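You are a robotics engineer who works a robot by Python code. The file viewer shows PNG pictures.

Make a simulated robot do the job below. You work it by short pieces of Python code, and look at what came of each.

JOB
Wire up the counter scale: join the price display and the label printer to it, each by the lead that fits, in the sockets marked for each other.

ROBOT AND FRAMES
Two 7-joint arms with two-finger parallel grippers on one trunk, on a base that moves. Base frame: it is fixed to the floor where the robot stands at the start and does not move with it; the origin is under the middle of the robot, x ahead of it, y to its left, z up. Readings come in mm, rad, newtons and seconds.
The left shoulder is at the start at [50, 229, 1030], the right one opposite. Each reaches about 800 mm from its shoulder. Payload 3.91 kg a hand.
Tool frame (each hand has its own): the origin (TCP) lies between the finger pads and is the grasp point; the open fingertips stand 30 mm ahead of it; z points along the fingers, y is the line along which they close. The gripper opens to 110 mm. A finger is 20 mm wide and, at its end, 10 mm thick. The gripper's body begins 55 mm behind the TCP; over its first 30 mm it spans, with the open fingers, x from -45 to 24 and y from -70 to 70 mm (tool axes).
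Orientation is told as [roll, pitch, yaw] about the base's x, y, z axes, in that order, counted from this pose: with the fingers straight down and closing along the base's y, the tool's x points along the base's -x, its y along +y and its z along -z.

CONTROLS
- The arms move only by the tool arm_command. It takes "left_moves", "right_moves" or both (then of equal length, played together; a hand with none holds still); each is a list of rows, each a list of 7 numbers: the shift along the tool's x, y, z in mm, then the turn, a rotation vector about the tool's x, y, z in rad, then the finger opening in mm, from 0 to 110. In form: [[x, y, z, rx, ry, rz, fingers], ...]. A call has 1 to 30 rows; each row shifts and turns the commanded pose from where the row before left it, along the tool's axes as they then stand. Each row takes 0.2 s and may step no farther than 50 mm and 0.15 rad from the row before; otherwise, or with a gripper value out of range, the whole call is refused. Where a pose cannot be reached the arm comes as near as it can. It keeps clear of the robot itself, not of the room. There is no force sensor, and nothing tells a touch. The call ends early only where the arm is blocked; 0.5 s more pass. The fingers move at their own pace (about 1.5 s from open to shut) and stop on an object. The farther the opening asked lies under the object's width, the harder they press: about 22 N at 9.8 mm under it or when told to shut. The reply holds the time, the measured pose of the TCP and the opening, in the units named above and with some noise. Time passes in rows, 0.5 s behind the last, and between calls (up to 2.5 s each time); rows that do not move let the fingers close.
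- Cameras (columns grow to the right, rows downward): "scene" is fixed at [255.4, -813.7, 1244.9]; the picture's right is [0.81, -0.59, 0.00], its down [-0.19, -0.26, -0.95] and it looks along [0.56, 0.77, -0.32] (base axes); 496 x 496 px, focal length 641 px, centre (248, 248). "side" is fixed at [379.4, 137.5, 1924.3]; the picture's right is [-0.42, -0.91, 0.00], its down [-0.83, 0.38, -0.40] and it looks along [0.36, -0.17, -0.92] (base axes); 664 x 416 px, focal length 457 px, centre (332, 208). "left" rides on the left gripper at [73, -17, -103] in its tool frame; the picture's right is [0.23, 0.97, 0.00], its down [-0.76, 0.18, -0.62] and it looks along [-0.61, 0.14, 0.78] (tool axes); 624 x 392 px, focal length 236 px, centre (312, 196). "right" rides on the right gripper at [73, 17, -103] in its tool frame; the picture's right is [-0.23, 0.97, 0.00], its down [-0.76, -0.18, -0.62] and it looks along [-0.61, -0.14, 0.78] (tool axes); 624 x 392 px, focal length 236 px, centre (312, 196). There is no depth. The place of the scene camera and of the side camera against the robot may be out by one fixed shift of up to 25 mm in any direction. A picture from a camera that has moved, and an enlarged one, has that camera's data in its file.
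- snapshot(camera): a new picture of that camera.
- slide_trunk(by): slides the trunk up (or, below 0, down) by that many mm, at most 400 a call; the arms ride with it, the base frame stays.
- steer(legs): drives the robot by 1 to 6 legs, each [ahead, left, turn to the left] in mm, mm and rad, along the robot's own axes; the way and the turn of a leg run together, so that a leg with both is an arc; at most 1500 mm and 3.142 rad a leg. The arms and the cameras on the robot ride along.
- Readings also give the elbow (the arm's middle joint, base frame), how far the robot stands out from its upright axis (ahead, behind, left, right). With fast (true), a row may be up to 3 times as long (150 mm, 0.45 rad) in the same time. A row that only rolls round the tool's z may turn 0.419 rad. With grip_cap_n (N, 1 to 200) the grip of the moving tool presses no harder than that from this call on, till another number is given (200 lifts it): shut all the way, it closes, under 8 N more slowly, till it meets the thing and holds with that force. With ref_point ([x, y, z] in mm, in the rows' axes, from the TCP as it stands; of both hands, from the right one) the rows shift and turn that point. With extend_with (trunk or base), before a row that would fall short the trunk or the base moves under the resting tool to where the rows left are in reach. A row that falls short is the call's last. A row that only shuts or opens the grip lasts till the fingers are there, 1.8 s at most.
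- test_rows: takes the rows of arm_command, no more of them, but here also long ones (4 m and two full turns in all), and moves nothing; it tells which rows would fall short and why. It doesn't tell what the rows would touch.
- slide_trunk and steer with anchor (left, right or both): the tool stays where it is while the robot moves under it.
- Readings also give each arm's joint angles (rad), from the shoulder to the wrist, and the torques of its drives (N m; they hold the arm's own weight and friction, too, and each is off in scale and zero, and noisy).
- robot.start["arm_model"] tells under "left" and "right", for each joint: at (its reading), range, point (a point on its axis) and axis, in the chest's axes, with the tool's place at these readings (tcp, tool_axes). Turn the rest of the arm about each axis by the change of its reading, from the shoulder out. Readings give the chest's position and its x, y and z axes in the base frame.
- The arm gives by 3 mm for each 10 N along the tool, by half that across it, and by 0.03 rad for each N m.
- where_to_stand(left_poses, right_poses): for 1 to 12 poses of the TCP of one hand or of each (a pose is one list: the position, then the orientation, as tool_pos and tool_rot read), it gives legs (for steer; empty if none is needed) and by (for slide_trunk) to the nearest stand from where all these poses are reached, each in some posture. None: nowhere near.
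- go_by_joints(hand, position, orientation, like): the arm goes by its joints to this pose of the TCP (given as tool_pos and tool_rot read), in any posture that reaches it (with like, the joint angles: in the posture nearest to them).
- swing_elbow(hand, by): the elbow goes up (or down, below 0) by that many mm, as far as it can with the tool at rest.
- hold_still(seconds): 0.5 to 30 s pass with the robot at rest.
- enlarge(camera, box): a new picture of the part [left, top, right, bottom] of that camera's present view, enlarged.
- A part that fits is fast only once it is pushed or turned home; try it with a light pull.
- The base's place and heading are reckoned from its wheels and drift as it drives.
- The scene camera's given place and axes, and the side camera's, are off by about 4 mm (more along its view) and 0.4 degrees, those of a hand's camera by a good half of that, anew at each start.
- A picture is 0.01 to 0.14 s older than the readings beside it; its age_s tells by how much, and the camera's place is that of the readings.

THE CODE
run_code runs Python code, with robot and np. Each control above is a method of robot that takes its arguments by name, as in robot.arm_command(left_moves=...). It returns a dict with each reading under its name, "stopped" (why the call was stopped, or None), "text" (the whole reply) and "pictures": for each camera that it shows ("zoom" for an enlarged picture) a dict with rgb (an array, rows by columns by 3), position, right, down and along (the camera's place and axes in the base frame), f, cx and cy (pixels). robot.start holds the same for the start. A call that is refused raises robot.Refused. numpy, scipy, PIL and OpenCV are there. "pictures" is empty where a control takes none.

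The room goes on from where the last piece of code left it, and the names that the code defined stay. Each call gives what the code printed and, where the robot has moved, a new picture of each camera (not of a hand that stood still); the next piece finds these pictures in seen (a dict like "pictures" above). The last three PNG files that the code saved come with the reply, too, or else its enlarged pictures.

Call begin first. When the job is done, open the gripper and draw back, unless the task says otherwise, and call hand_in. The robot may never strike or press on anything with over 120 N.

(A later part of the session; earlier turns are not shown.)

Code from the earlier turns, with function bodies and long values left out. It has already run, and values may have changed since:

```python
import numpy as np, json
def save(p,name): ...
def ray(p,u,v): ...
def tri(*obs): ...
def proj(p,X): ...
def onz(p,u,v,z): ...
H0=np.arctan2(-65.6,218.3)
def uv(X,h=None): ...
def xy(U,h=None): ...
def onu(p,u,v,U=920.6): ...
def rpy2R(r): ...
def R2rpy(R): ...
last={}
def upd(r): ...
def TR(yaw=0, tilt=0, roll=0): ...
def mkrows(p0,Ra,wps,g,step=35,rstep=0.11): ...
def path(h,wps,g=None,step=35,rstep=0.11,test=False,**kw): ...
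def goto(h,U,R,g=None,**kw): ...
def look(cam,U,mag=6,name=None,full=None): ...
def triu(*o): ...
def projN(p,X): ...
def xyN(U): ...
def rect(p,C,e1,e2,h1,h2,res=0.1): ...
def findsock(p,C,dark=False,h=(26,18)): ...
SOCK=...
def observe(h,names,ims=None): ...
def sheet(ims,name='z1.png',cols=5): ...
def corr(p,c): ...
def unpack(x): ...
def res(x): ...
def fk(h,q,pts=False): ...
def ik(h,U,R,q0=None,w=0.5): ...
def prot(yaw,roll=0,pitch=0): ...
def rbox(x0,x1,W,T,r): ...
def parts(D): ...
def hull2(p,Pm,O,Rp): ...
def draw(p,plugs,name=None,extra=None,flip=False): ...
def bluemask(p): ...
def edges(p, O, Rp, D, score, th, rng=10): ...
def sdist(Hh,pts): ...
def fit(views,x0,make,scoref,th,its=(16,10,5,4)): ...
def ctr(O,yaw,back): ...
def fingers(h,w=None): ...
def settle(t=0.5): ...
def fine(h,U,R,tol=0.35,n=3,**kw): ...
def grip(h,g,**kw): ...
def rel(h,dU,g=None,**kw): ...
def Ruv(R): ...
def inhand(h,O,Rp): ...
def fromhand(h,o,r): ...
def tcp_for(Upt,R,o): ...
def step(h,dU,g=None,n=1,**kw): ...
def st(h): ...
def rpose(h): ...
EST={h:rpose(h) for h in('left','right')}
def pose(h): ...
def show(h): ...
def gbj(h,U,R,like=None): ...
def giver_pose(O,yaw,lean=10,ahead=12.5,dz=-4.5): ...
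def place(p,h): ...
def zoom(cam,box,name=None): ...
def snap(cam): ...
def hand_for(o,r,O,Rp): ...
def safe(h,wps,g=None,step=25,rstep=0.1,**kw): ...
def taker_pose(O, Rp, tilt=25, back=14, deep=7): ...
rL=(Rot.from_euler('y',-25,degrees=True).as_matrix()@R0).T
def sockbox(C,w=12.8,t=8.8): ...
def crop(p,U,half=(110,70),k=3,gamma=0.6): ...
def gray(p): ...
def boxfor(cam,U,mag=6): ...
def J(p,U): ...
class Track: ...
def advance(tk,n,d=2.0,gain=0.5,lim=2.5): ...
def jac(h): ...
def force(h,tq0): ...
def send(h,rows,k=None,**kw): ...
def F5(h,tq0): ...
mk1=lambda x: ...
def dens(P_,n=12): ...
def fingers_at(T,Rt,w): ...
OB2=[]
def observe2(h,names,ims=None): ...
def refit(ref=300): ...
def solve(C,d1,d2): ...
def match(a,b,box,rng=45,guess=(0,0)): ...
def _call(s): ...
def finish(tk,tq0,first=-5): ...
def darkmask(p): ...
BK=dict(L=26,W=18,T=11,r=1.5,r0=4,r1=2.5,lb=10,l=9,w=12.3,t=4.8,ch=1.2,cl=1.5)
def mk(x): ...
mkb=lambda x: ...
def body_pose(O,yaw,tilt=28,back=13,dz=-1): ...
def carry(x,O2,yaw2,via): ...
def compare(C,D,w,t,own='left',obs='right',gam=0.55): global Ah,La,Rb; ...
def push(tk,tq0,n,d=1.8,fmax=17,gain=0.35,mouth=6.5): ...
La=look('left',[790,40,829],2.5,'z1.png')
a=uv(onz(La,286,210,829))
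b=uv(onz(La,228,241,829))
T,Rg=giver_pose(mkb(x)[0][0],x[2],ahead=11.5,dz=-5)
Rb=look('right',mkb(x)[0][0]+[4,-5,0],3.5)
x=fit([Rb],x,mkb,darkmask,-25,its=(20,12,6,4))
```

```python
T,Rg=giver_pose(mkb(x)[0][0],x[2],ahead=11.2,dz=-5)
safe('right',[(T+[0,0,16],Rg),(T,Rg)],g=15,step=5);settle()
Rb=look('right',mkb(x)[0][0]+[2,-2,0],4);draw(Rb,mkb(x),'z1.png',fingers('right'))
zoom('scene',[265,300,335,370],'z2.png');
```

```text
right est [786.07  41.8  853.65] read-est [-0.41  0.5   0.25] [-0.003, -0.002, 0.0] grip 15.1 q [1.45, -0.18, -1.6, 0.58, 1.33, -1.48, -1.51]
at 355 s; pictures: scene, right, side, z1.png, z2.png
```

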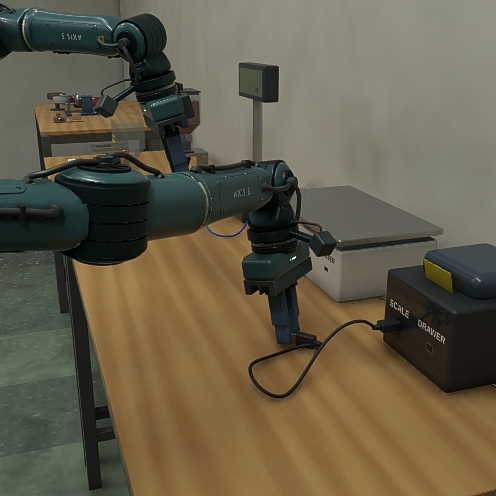

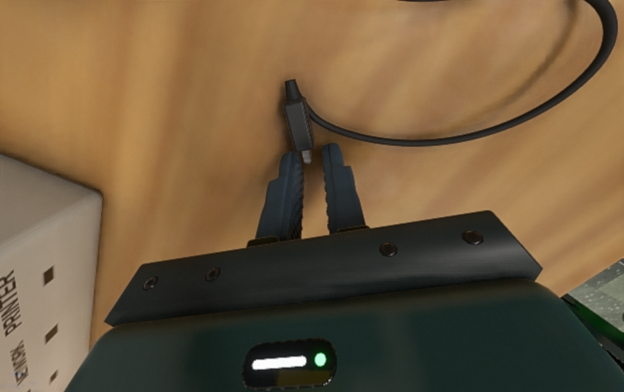

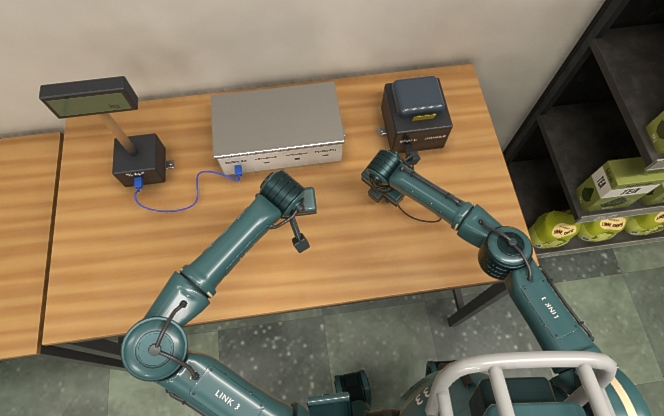

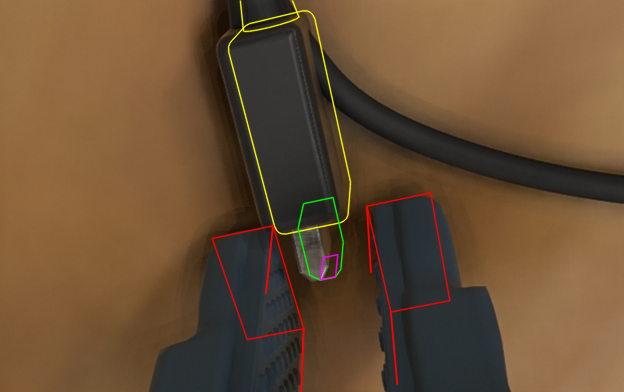

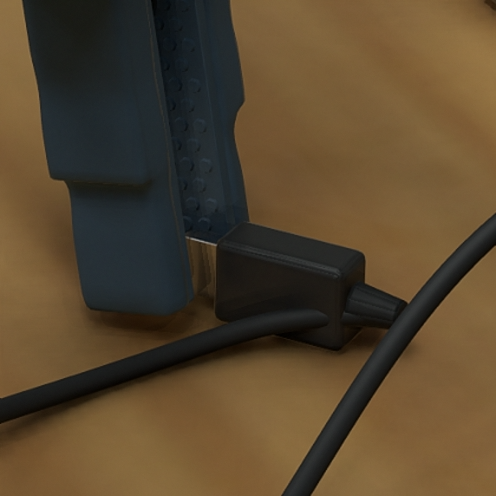

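```python
yr=Ruv(pose('right')[1])[:,1]
step('right',-yr*1.4,k=0)
grip('right',0)
oA,rA=inhand('right',mkb(x)[0][0],prot(x[2],90));oA[1]=0;print(oA)
step('right',[-3,0,25],n=4);settle()
Ah=(*fromhand('right',oA,rA),BK)
Rb=look('right',Ah[0]+[5,-6,0],3);draw(Rb,[Ah],'z1.png',fingers('right'))
if 2<last['right_grip_width']<6:
    safe('left',[([660,330,1040],TR(0,15,-15))])
    wps=[hand_for(oA,rA,O,prot(y,90+rl,pt)) for O,y,rl,pt in[([770,45,880],110,0,-5),([745,65,895],70,10,-10),([735,85,900],30,30,-5),([740,100,905],0,48,0)]]
    safe('right',wps,step=20);settle()
    Ah=(*fromhand('right',oA,rA),BK)
    Rb=look('right',Ah[0]-[15,0,0],2);draw(Rb,[Ah],'z2.png')
```

```text
right est [787.13  42.71 853.65] read-est [-1.41 -0.92 -0.75] [-0.001, -0.0, 0.0] grip 3.6 q [1.44, -0.19, -1.59, 0.56, 1.33, -1.47, -1.52]
[12.12  0.   27.19]
left est [ 659.76  330.71 1039.9 ] read-est [-0.24  0.71 -0.1 ] [-0.001, -0.002, -0.001] grip 31.2 q [2.2, 1.16, -2.01, 1.82, -1.25, 1.28, -2.49]
NOT MOVED right hand would fall short: row 6, 7, 8, 9 (row 6: joint 2 at its end (1 is at the shoulder); short by 3.0 mm and 0.175 rad; another posture of the arm reaches the last pose; with extend_with the robot looks for a place from which the rows are in reach)
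at 360 s; pictures: scene, right, left, side, z1.png, z2.png
```

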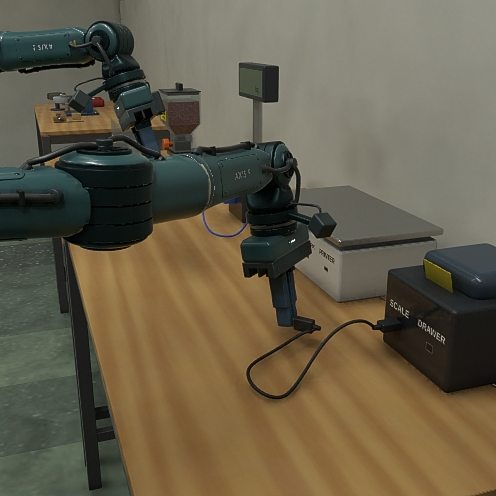

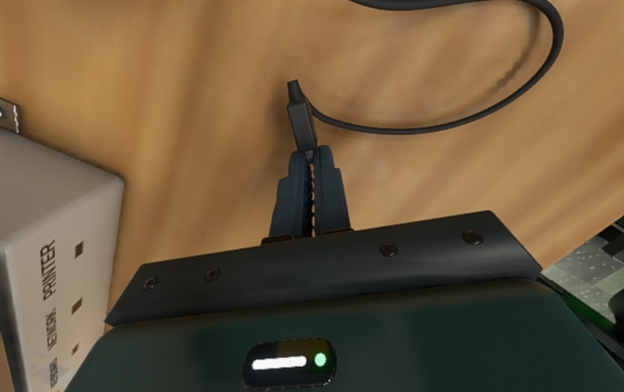

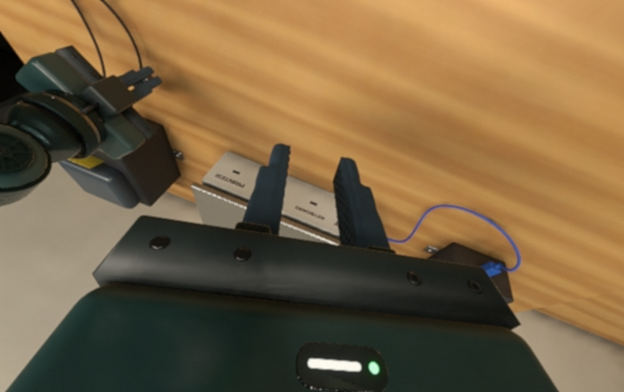

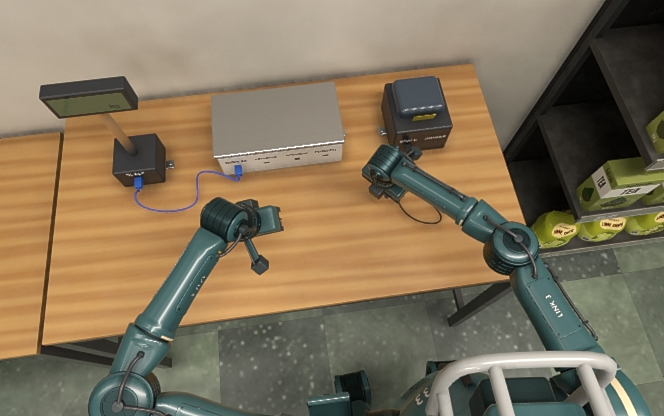

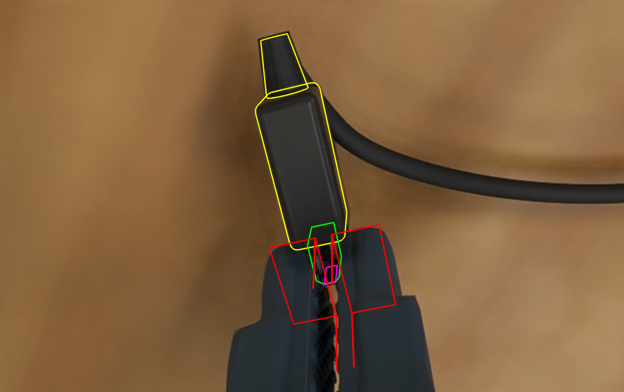

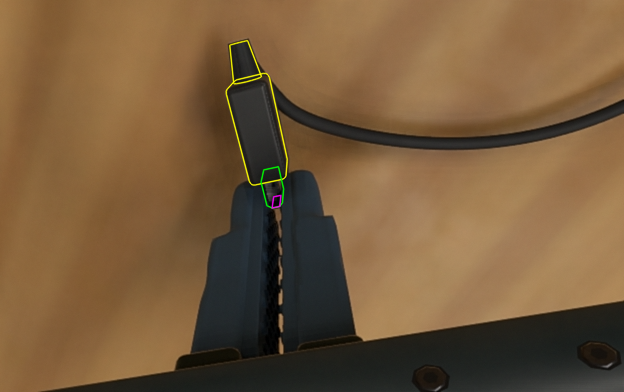

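```python
wps=[hand_for(oA,rA,O,prot(y,90+rl,pt)) for O,y,rl,pt in[([765,40,880],110,0,-12),([735,50,895],70,8,-22),([720,65,900],35,28,-15),([725,85,905],0,48,0)]]
q=last['right_joint angles']
for w in wps:
    q,e,_=ik('right',*w,q);print(q,e)
if safe('right',wps,step=20):
    settle();Ah=(*fromhand('right',oA,rA),BK)
    Rb=look('right',Ah[0]-[15,0,0],2);draw(Rb,[Ah],'z2.png')
```

```text
[ 1.52 -0.07 -1.5   0.74  1.51 -1.57 -1.12] 0.0
[ 1.48  0.08 -1.4   0.96  1.6  -1.51 -0.4 ] 0.0
[ 1.43  0.07 -1.31  0.83  1.77 -1.54  0.02] 0.0
[ 1.28  0.2  -1.18  0.95  1.93 -1.31  0.52] 0.0
right est [741.82  67.13 922.15] read-est [0.12 0.45 0.65] [-0.0, 0.001, 0.001] grip 3.6 q [1.27, 0.2, -1.16, 0.96, 1.91, -1.33, 0.52]
at 366 s; pictures: scene, right, side, z2.png
```

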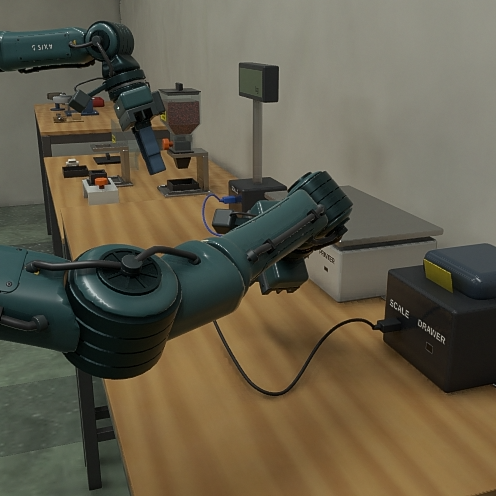

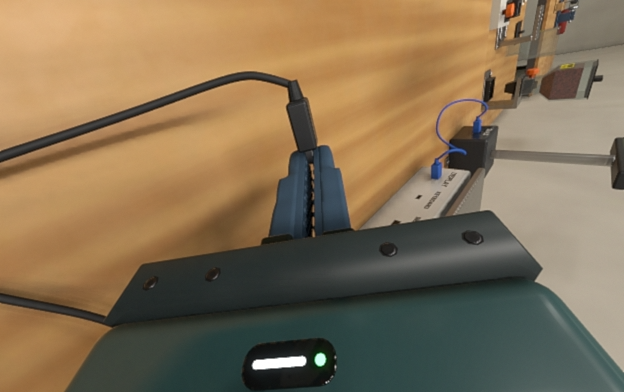

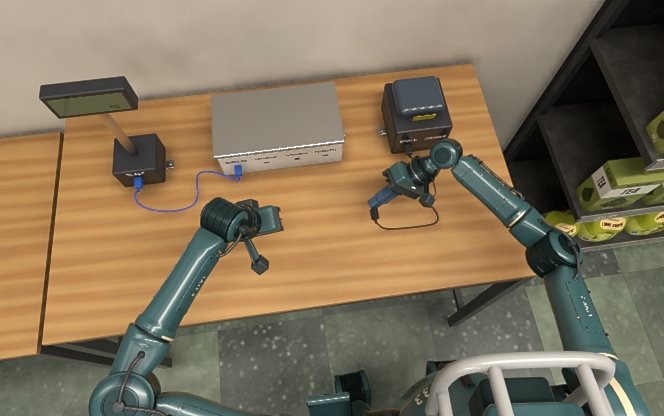

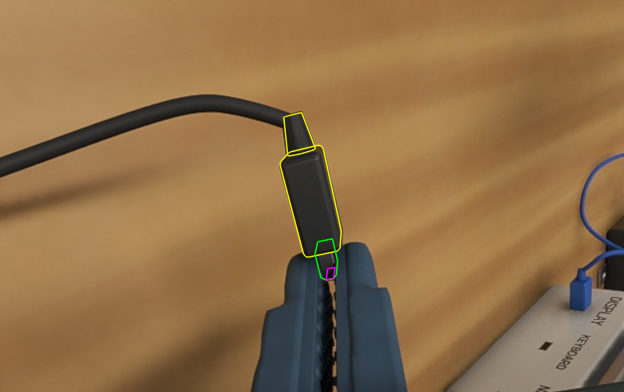

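```python
O,Rp=fromhand('right',oA,rA)
if Rp[2,2]<0: Rp=Rp@np.diag([1,-1,-1])
T,Rt=taker_pose(O,Rp,back=15.5);xt,yt,zt=Ruv(Rt).T;print(O,T)
oL=np.array([0,0,30])-rL@np.array([-15.5,0,-7])
if safe('left',[(T-zt*140,Rt),(T-zt*45,Rt)],g=31):
    settle();La=look('left',O,2.5);draw(La,[(O,Rp,BK)],'z3.png',fingers_at(T,Rt,31))
    path('left',[(T-zt*18+yt*0.6,Rt),(T+yt*0.6,Rt)],step=6);settle();show('left');show('right')
    Ah2=(*fromhand('left',oL,rL),BK)
    La=look('left',O,4);draw(La,[Ah2],'z1.png',fingers('left'))
    Rb=look('right',O-[12,0,0],3);draw(Rb,[],'z2.png');
```

```text
[725.09  85.42 905.66] [696.9   98.9  920.68]
left est [677.82 126.5  950.04] read-est [-0.05  0.32 -0.94] [-0.0, 0.002, -0.0] grip 31.2 q [1.88, 0.86, -2.07, 2.0, -1.67, 0.44, -1.76]
left est [697.11  99.15 920.29] read-est [ 0.11 -0.21  0.01] [-0.0, 0.002, -0.002] grip 31.2 q [1.8, 0.74, -2.07, 1.89, -1.79, 0.38, -1.65]
right est [741.82  67.13 922.15] read-est [0.25 0.39 0.65] [-0.0, -0.001, 0.001] grip 3.6 q [1.26, 0.2, -1.16, 0.95, 1.91, -1.32, 0.52]
at 372 s; pictures: scene, left, side, z3.png, z1.png, z2.png
```

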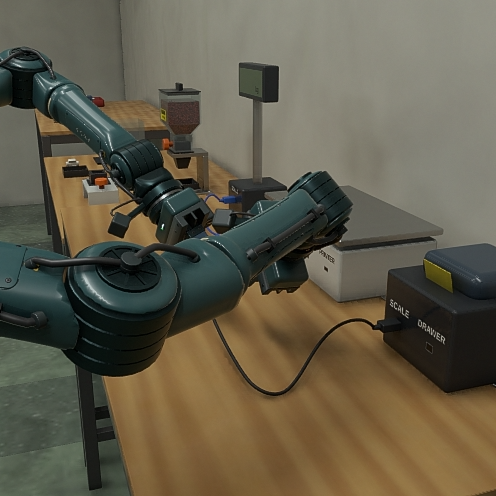

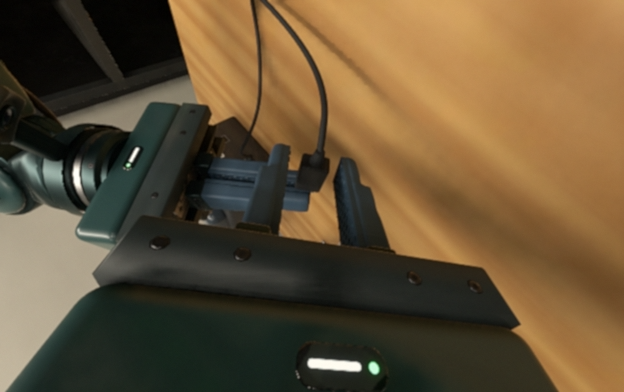

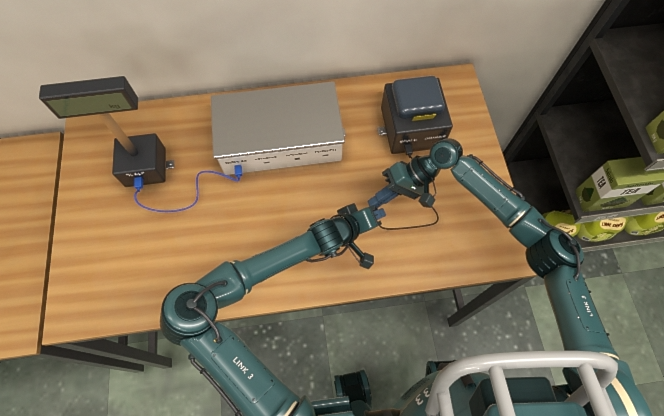

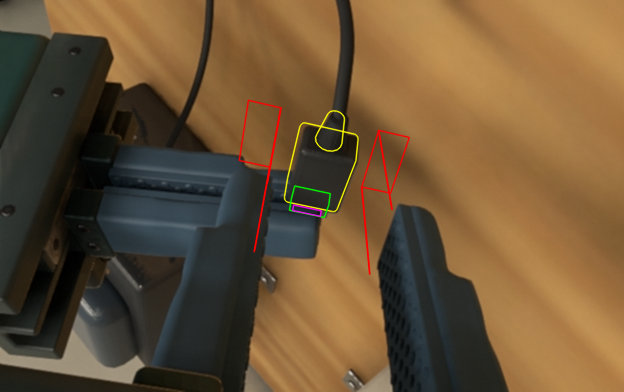

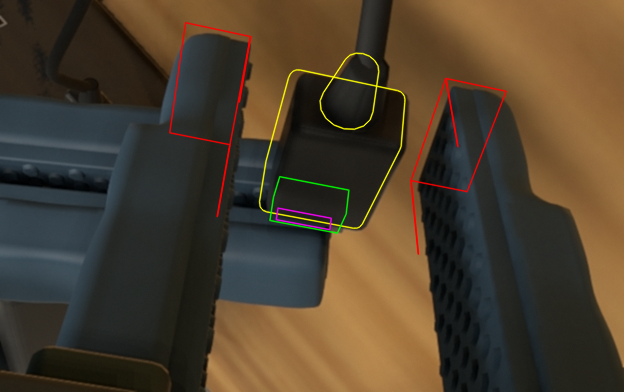

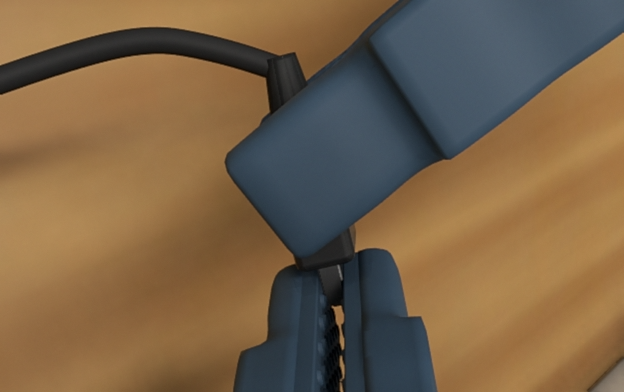

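```python
step('left',yt*0.5,k=0);settle()
grip('left',0);settle()
if 16<last['left_grip_width']<18.8:
    grip('right',22)
    zr=Ruv(pose('right')[1])[:,2]
    step('right',-zr*30,n=3);step('right',-zr*70+[-15,0,10],n=3);show('right')
    safe('right',[([690,-80,1000],TR(45,30,10))],g=110)
    safe('left',[hand_for(oL,rL,[790,160,895],prot(0,0))],step=15);settle()
    Ah=(*fromhand('left',oL,rL),BK)
    La=look('left',Ah[0],4);draw(La,[Ah],'z1.png')
    OB2.clear();ims=[]
    observe2('left',['K','N','P'],ims)
    safe('right',[([760,0,945],TR(60,45))])
    observe2('right',['K','N','P'],ims);sheet(ims,'z2.png',cols=4);xs=refit(250)
```

```text
left est [697.11  99.52 919.95] read-est [ 0.15 -0.36  0.25] [-0.001, 0.002, -0.001] grip 16.9 q [1.8, 0.74, -2.07, 1.89, -1.79, 0.38, -1.65]
right est [741.82  67.13 922.15] read-est [0.03 0.42 0.75] [-0.0, -0.0, -0.007] grip 21.6 q [1.26, 0.2, -1.16, 0.96, 1.9, -1.32, 0.52]
right est [744.02  -6.99 998.38] read-est [-0.35 -1.02  0.12] [-0.002, -0.001, -0.003] grip 21.6 q [1.35, 0.38, -1.1, 1.07, 1.98, -1.47, 0.57]
right est [ 690.37  -79.48 1000.  ] read-est [0.37 0.52 0.  ] [0.001, -0.001, 0.001] grip 110.0 q [1.38, 0.75, -1.16, 1.78, 1.54, -1.32, 0.24]
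left est [762.06 159.82 916.49] read-est [ 0.24 -0.18  1.31] [0.0, -0.002, -0.001] grip 16.9 q [1.96, 0.43, -2.2, 1.58, -1.64, 0.92, -1.94]
left K [908.77 333.83 862.45] [13.09  5.51]
left N none
left P [910.13 180.16 863.11] [13.07  5.55]
right est [760.38   0.39 944.6 ] read-est [ 0.38  0.39 -0.4 ] [0.001, -0.0, 0.001] grip 110.0 q [1.26, 0.53, -1.22, 1.52, 1.41, -0.97, -0.16]
right K [908.77 331.25 864.34] [13.07  5.6 ]
right N [909.47 251.79 864.32] [12.86  8.87]
right P [910.13 177.07 864.28] [13.23  5.6 ]
shift [ 0.87 12.88 -2.15] turn 0.0091 res [-0.15  1.14 -0.2   0.57 -0.05 -0.75  0.08 -0.61  0.28 -0.46  0.55]
at 385 s; pictures: scene, right, left, side, z1.png, z2.png
```

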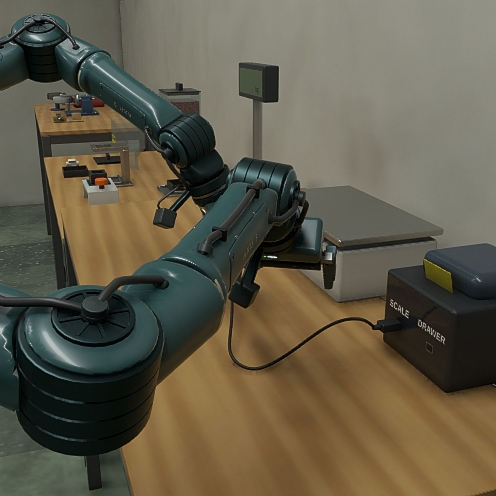

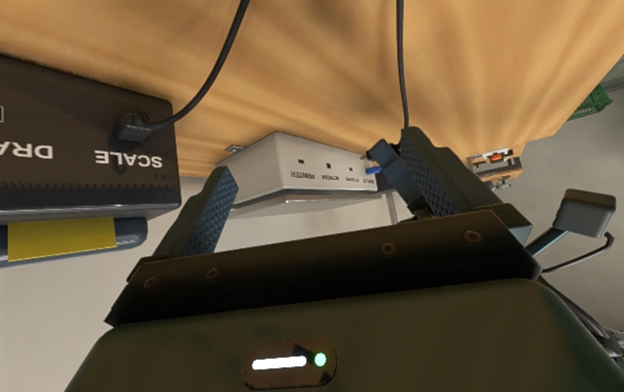

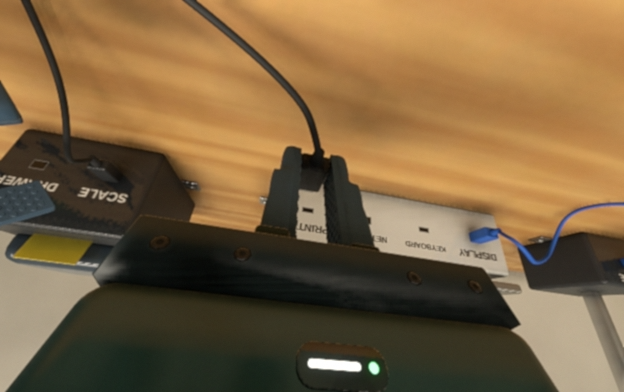

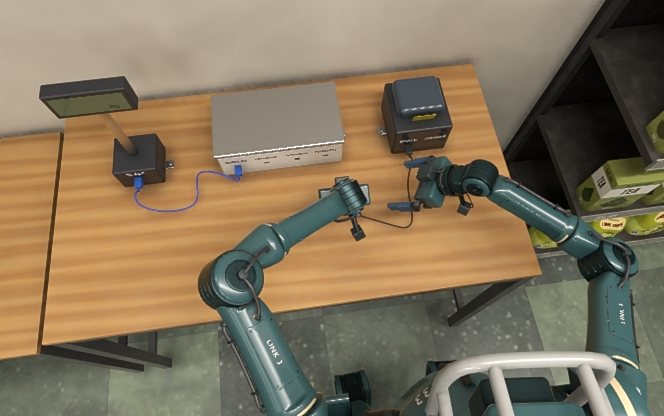

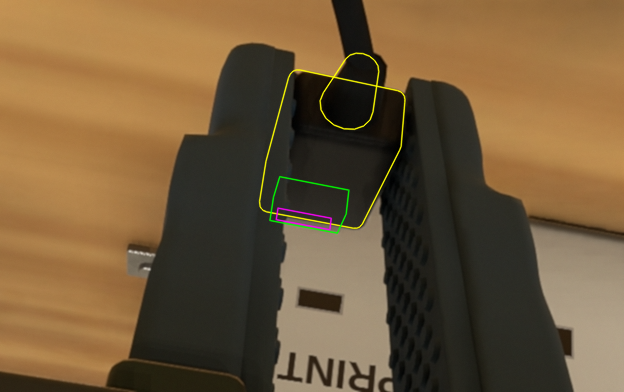

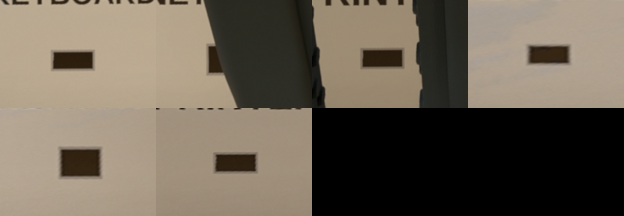

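```python
C=SOCK['P'].copy();print(C)
safe('left',[hand_for(oL,rL,C+[-60,0,12],prot(0.5,0)),hand_for(oL,rL,C+[-16,0,0],prot(0.5,0))],step=12)
safe('right',[([800,45,895],TR(68,45))],step=15);settle()
compare(C,BK,13.1,5.55,gam=0.8)
Rw=look('right',C-[25,0,0],6);draw(Rw,[Ah],'z3.png',flip=True);
```

```text
[912.38 180.35 862.77]
left est [868.47 179.91 882.48] read-est [ 0.27 -0.19 -0.48] [-0.001, -0.0, -0.001] grip 16.9 q [1.7, 0.26, -2.09, 0.94, -1.47, 0.92, -2.4]
right est [799.74  44.99 894.85] read-est [-0.26 -0.01 -0.15] [0.001, 0.002, -0.001] grip 110.0 q [1.22, 0.3, -1.2, 1.13, 1.53, -0.96, -0.54]
model rel [15.73  0.24  0.47]
at 389 s; pictures: scene, right, left, side, z1.png, z2.png, z3.png
```

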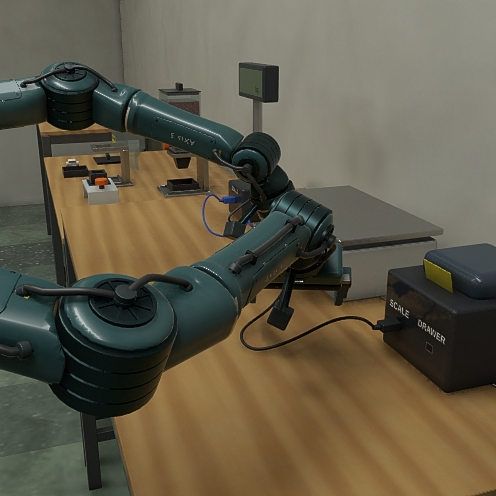

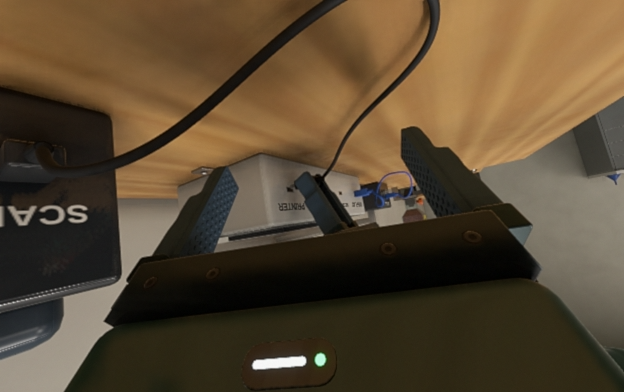

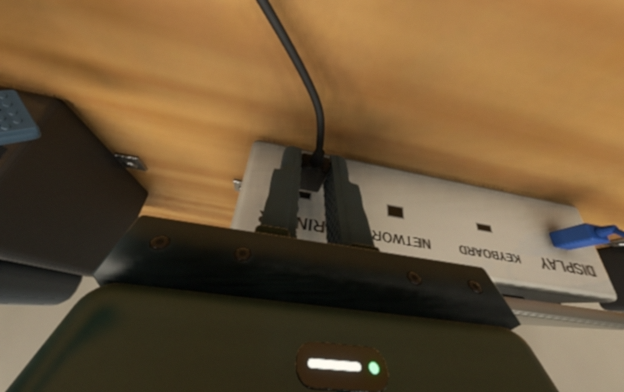

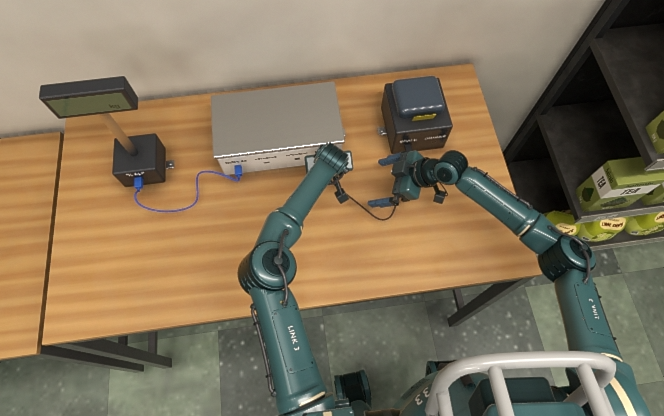

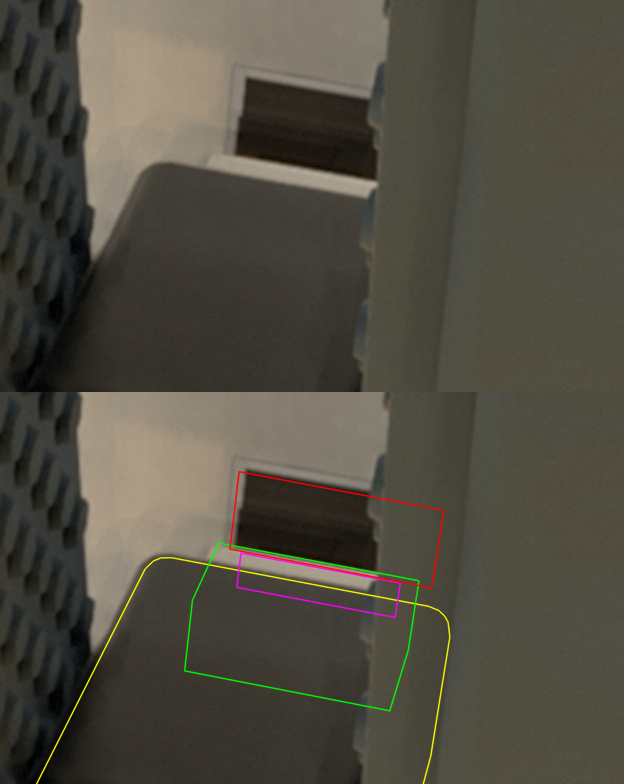

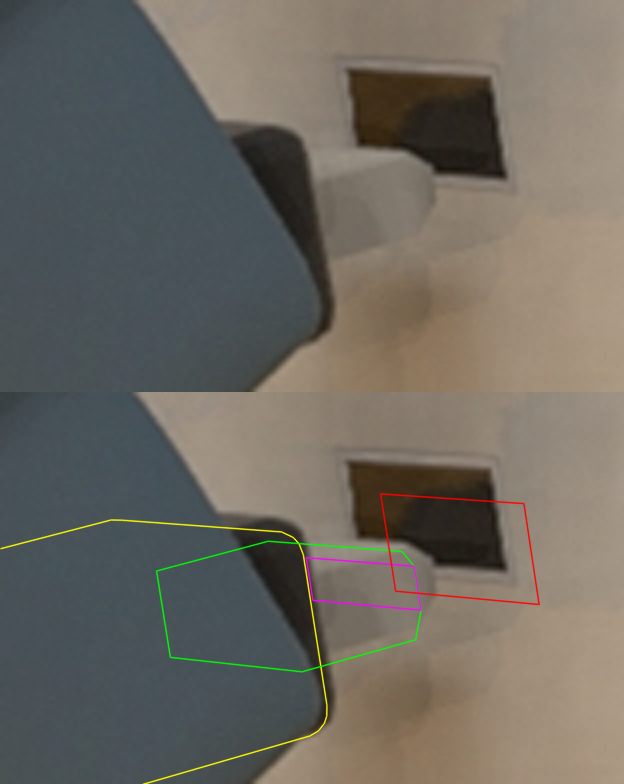

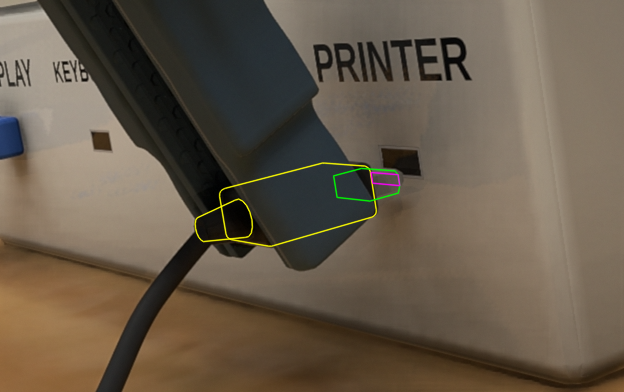

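```python
rel0=solve(C,[10,0],[-39,-27]);print(rel0)
tk=Track(C,rel0,'left','right',C+[0,8,20],C+[0,-18,21],Ah[0]+[-30,-19,10],(30,24),(35,25),(36,36));tk.show('z3.png')
tk();tqs=[last['left_joint torques']]
step('left',[0.3,rel0[1],rel0[2]],k=0);r=tk();tqs.append(last['left_joint torques'])
for i in range(2):
    if max(abs(r[1]),abs(r[2]))>0.4: step('left',[0.3,0.5*r[1],0.5*r[2]],k=0);r=tk();tqs.append(last['left_joint torques'])
tq0=np.mean(tqs,0)
compare(C,BK,13.1,5.55,gam=0.8)
```

```text
corr [-3.17 -1.05  2.07] res [ 1.42 -3.94 -1.22  3.42]
[12.55 -0.81  2.54]
rel [12.56 -0.81  2.54] res 0.0 (1.0, 1.0, 1.0) drift [-0.01  0.  ]
rel [11.97 -0.43 -0.37] res 0.5 (0.99, 0.99, 1.0) drift [ 0.54 -0.58]
rel [11.02  0.54 -0.25] res 0.1 (1.0, 0.99, 1.0) drift [ 0.95 -0.44]
rel [10.72 -0.15 -0.17] res 0.6 (1.0, 0.99, 1.0) drift [ 0.75 -0.38]
model rel [14.83  0.99 -1.76]
at 391 s; pictures: scene, side, z3.png, z1.png, z2.png
```

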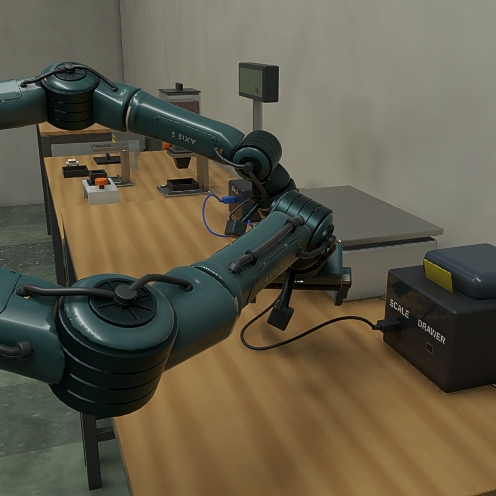

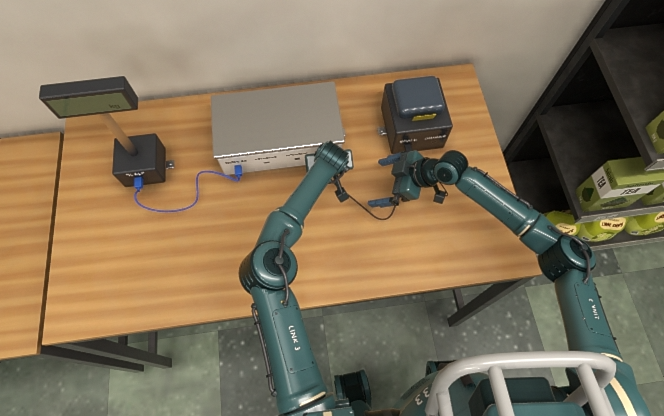

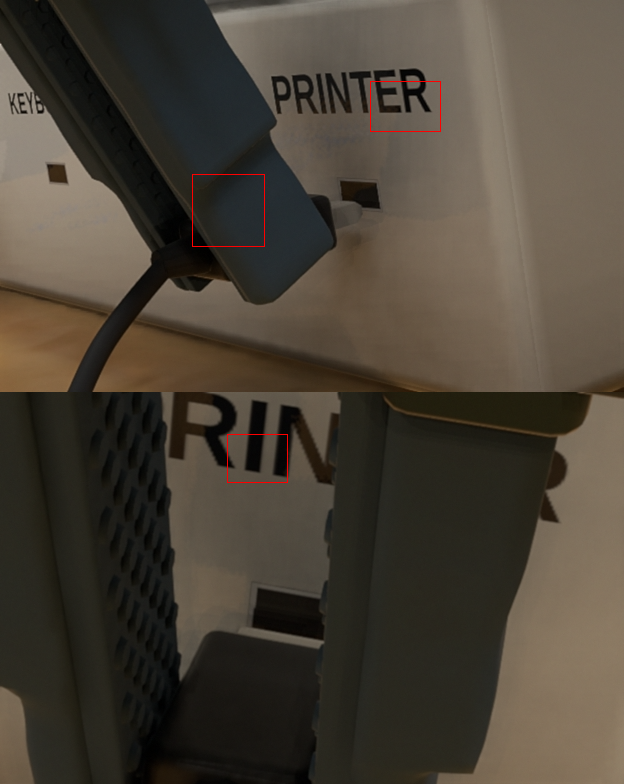

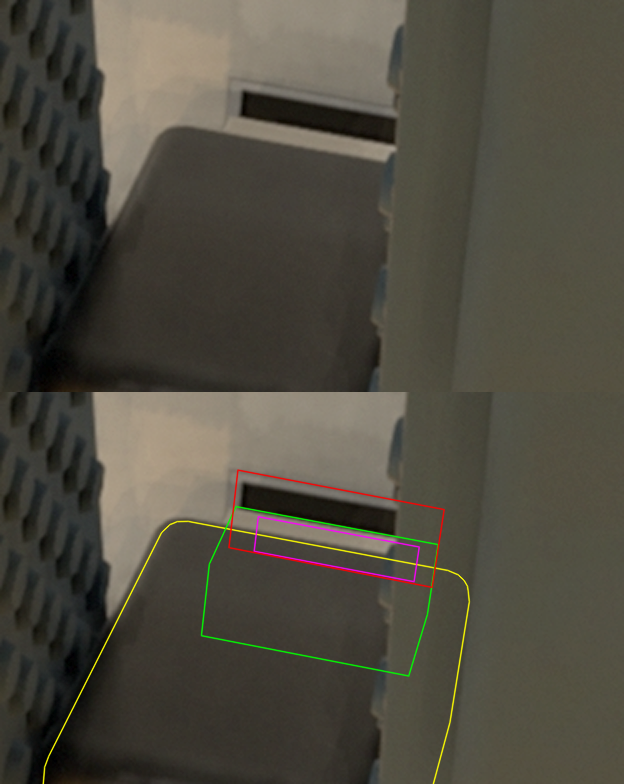

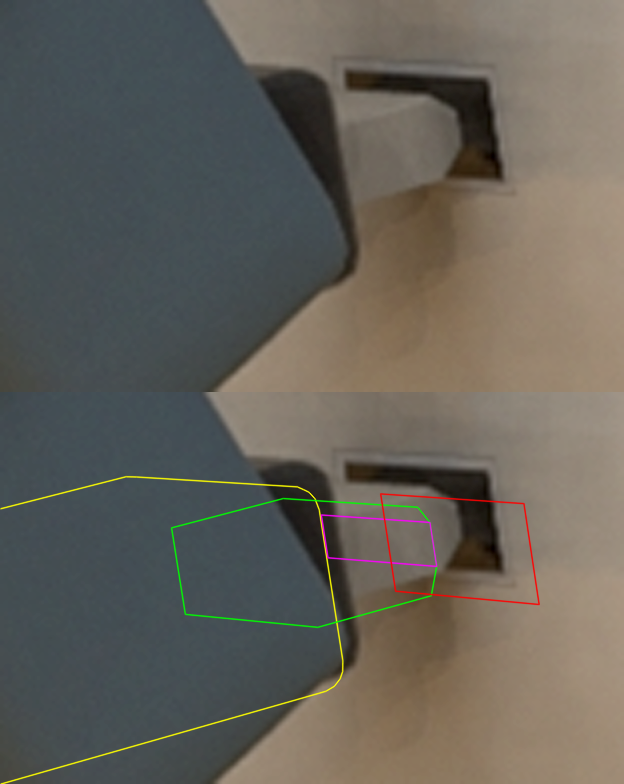

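```python
push(tk,tq0,12,fmax=16);tk.pic('z1.png')
```

```text
rel [ 9.32 -1.37 -0.17] res 0.1 (0.99, 0.98, 1.0) drift [ 0.33 -0.57]
   moved 1.4 F [ 1.19 -0.86 -0.41]
rel [ 8.87 -0.21  0.04] res 0.3 (0.99, 0.99, 1.0) drift [-0.07 -0.85]
   moved 0.46 F [ 4.16 -1.54 -1.82]
rel [7.22 0.38 0.04] res 0.7 (0.99, 0.99, 1.0) drift [-0.98 -1.33]
   moved 1.65 F [ 6.25 -2.33 -1.4 ]
rel [ 6.67  0.5  -0.04] res 0.1 (0.99, 0.98, 1.0) drift [-1.48 -1.89]
   moved 0.54 F [ 8.37 -1.95 -1.49]
at 393 s; pictures: scene, left, side, z1.png
```

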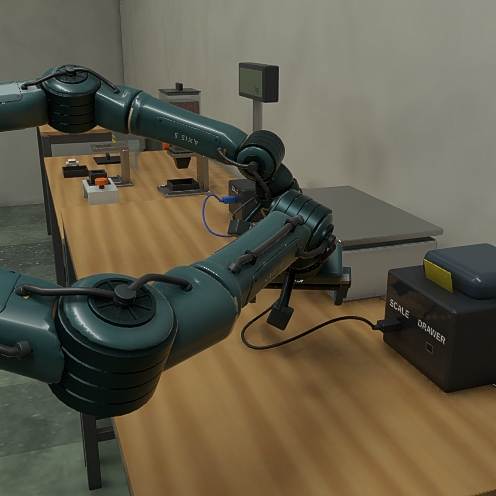

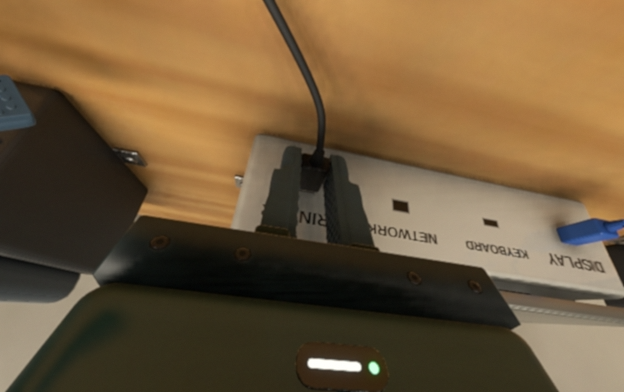

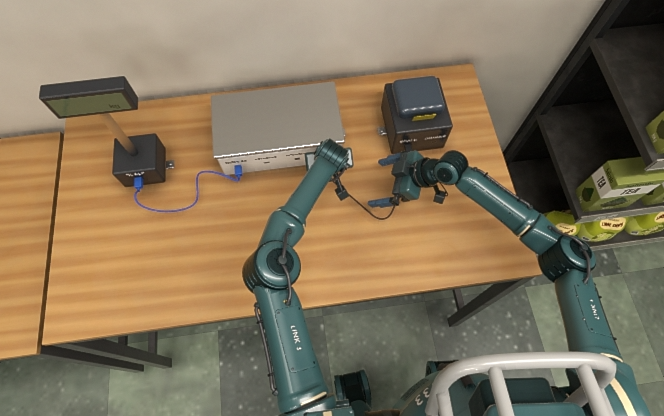

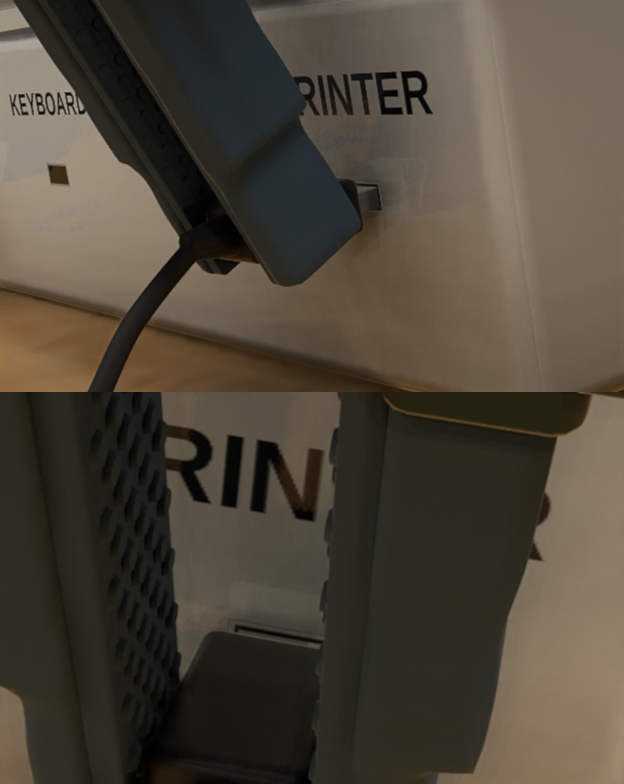

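```python
push(tk,tq0,8,fmax=17,mouth=8);tk.pic('z1.png')
```

```text
rel [ 5.5   0.62 -0.07] res 0.4 (0.99, 0.98, 0.99) drift [-1.85 -2.84]
   moved 1.18 F [ 7.78 -0.82 -0.53]
rel [ 4.56  0.63 -0.12] res 0.3 (0.99, 0.97, 0.99) drift [-2.53 -3.48]
   moved 0.93 F [11.6  -1.33 -0.79]
rel [ 1.83  0.6  -0.1 ] res 0.6 (0.99, 0.97, 0.99) drift [-1.29 -2.35]
   moved 2.73 F [10.02 -0.9  -0.89]
rel [ 0.39  0.65 -0.14] res 0.8 (0.95, 0.97, 0.99) drift [-2.73 -3.64]
   moved 1.45 F [ 9.45 -1.51 -2.  ]
rel [ 0.21  0.67 -0.16] res 0.7 (0.95, 0.98, 0.99) drift [-4.26 -4.64]
   moved 0.18 F [14.14 -3.35 -2.7 ]
rel [ 0.18  0.73 -0.3 ] res 0.0 (0.95, 0.97, 0.99) drift [-6.68 -6.56]
   moved 0.03 F [18.67 -3.12 -3.13]
at 395 s; pictures: scene, left, side, z1.png
```

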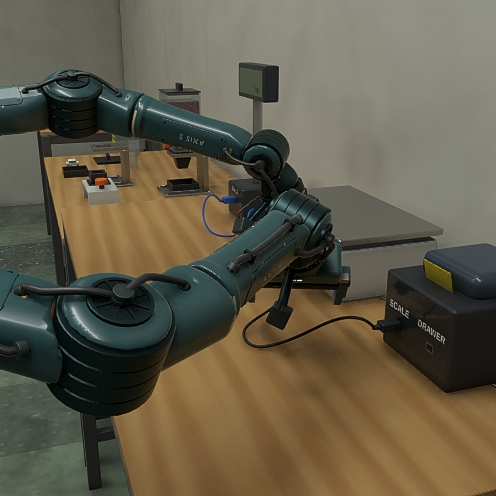

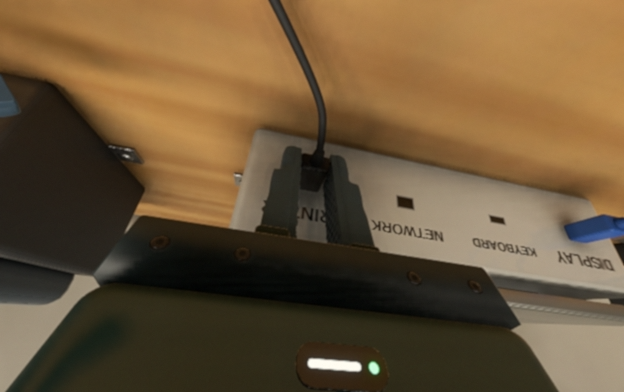

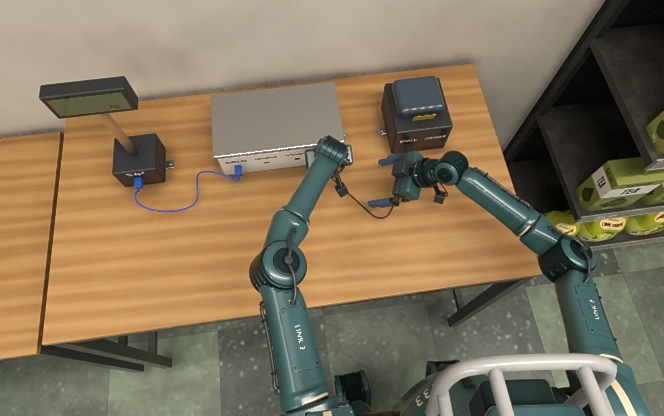

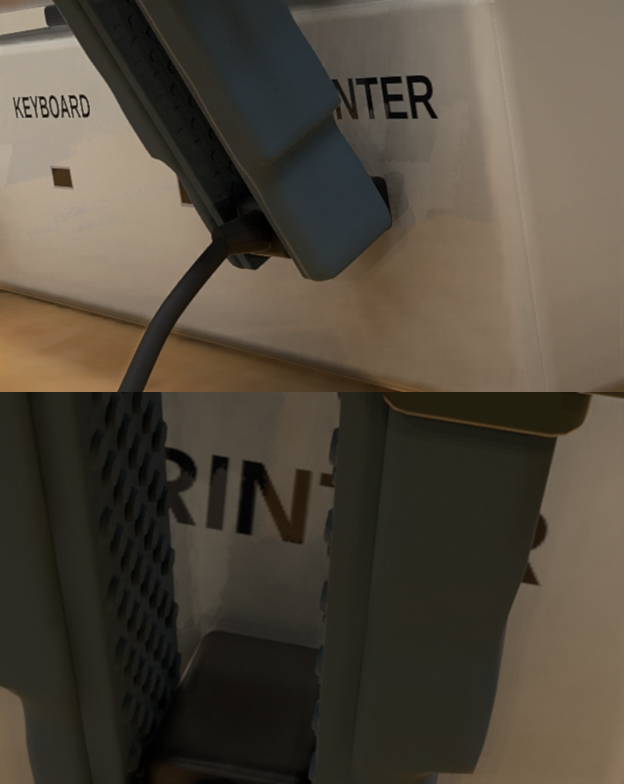

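```python
before=tk.now[0]
if finish(tk,tq0)<before+1.0:
    grip('left',32)
    step('left',[-2,0,40],n=5);step('left',[-25,0,35],n=3);show('left');settle()
Rb=crop(look('right',C-[15,0,0],6),C-[15,0,0],(208,130),1.5,0.8);draw(Rb,[],'z1.png')
La=crop(look('left',C-[10,0,0],4),C-[10,0,0],(208,130),1.5,0.8);draw(La,[],'z2.png');
```

```text
rel [ 0.27  0.66 -0.15] res 0.9 (0.95, 0.97, 0.99) drift [ 0.52 -1.59]
   -5 F [ 4.75 -1.21 -1.56]
rel [0.13 0.6  0.05] res 1.8 (0.95, 0.98, 0.99) drift [ 0.35 -1.01]
   -1.5 F [-2.22 -0.39 -0.26]
rel [ 0.34  0.64 -0.03] res 1.4 (0.95, 0.98, 0.99) drift [1.94 0.89]
   -1 F [-6.05 -0.59  1.27]
rel [ 0.11  0.66 -0.07] res 0.9 (0.95, 0.98, 0.99) drift [-5.65 -4.92]
   F [10.35 -2.49 -2.87]
rel [ 0.2   0.64 -0.07] res 1.1 (0.95, 0.97, 0.99) drift [-0.38 -1.54]
   F [ 1.5  -0.01 -0.84]
left est [881.97 178.75 884.62] read-est [-0.32 -1.01 -1.02] [0.002, 0.002, 0.002] grip 31.9 q [1.67, 0.22, -2.06, 0.83, -1.44, 0.94, -2.48]
left est [855.29 178.78 959.79] read-est [0.1  0.17 0.01] [-0.0, 0.001, 0.002] grip 31.9 q [1.86, 0.31, -2.07, 1.06, -1.43, 1.03, -2.38]
at 402 s; pictures: scene, left, side, z1.png, z2.png
```

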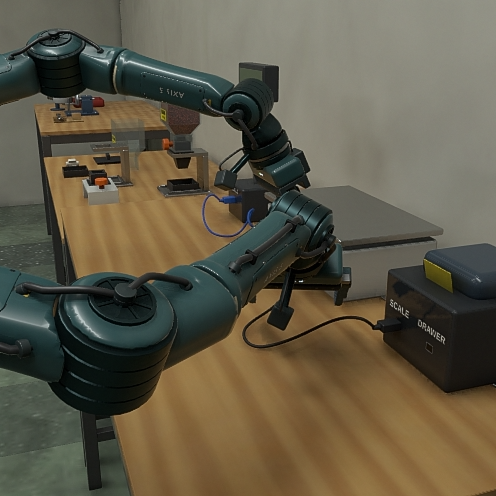

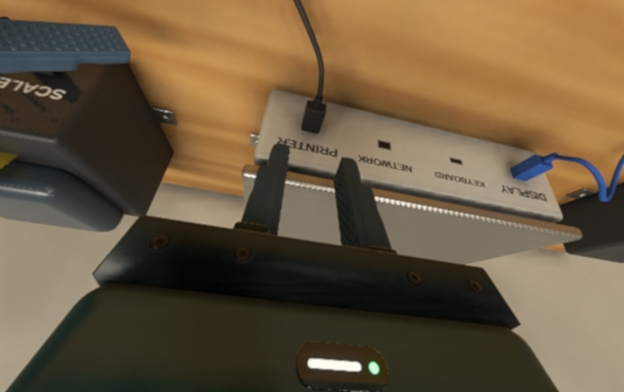

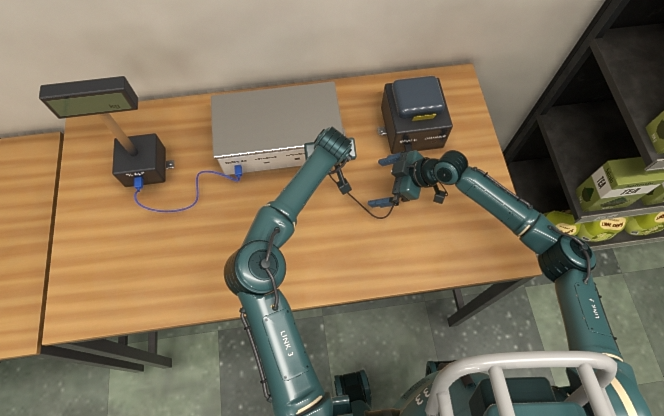

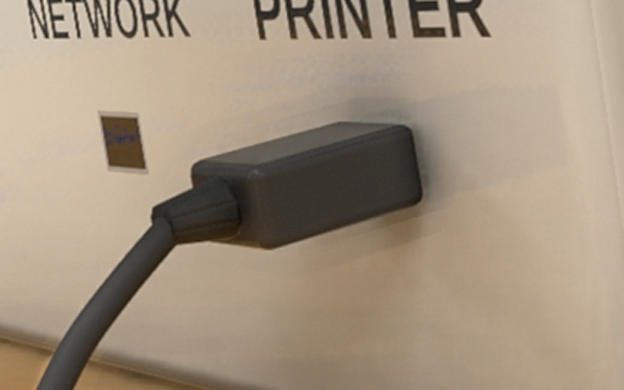

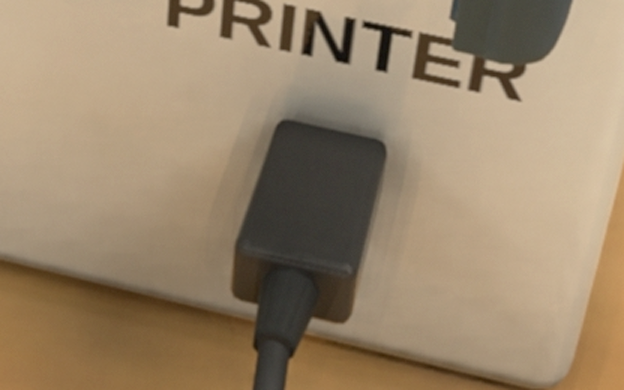

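```python
safe('right',[([785,40,975],TR(68,45)),([640,-80,1080],TR(40,20)),([560,-130,1130],TR(10,5))],g=110)
safe('left',[([760,220,1040],TR(0,20)),([570,270,1130],TR(0,5))],g=110)
settle(5)
a=zoom('scene',[195,160,295,260]);b=zoom('scene',[290,235,420,365])
sheet([a['rgb'],b['rgb']],'z1.png',2)
c1=zoom('side',[110,155,270,225]);c2=zoom('side',[300,120,450,215])
sheet([c1['rgb'],c2['rgb']],'z2.png',1)
d=[zoom('side',[u-55,v-35,u+55,v+35])['rgb'][108:308,232:432] for u,v in[(138,181),(238,171),(327,160),(408,147)]]
sheet([np.clip(255*(i/220.)**0.7,0,255).astype(np.uint8) for i in d],'z3.png',4)
```

```text
right est [ 559.83 -129.44 1130.5 ] read-est [-0.17  0.56  0.5 ] [-0.001, 0.001, 0.003] grip 110.0 q [2.05, 0.76, -1.43, 1.93, 2.0, -1.83, 1.06]
left est [ 569.27  270.02 1130.35] read-est [-0.73  0.02  0.35] [-0.002, -0.001, -0.0] grip 109.9 q [2.48, 0.94, -1.98, 1.94, -1.04, 1.66, -2.21]
at 414 s; pictures: scene, right, left, side, z1.png, z2.png, z3.png
```

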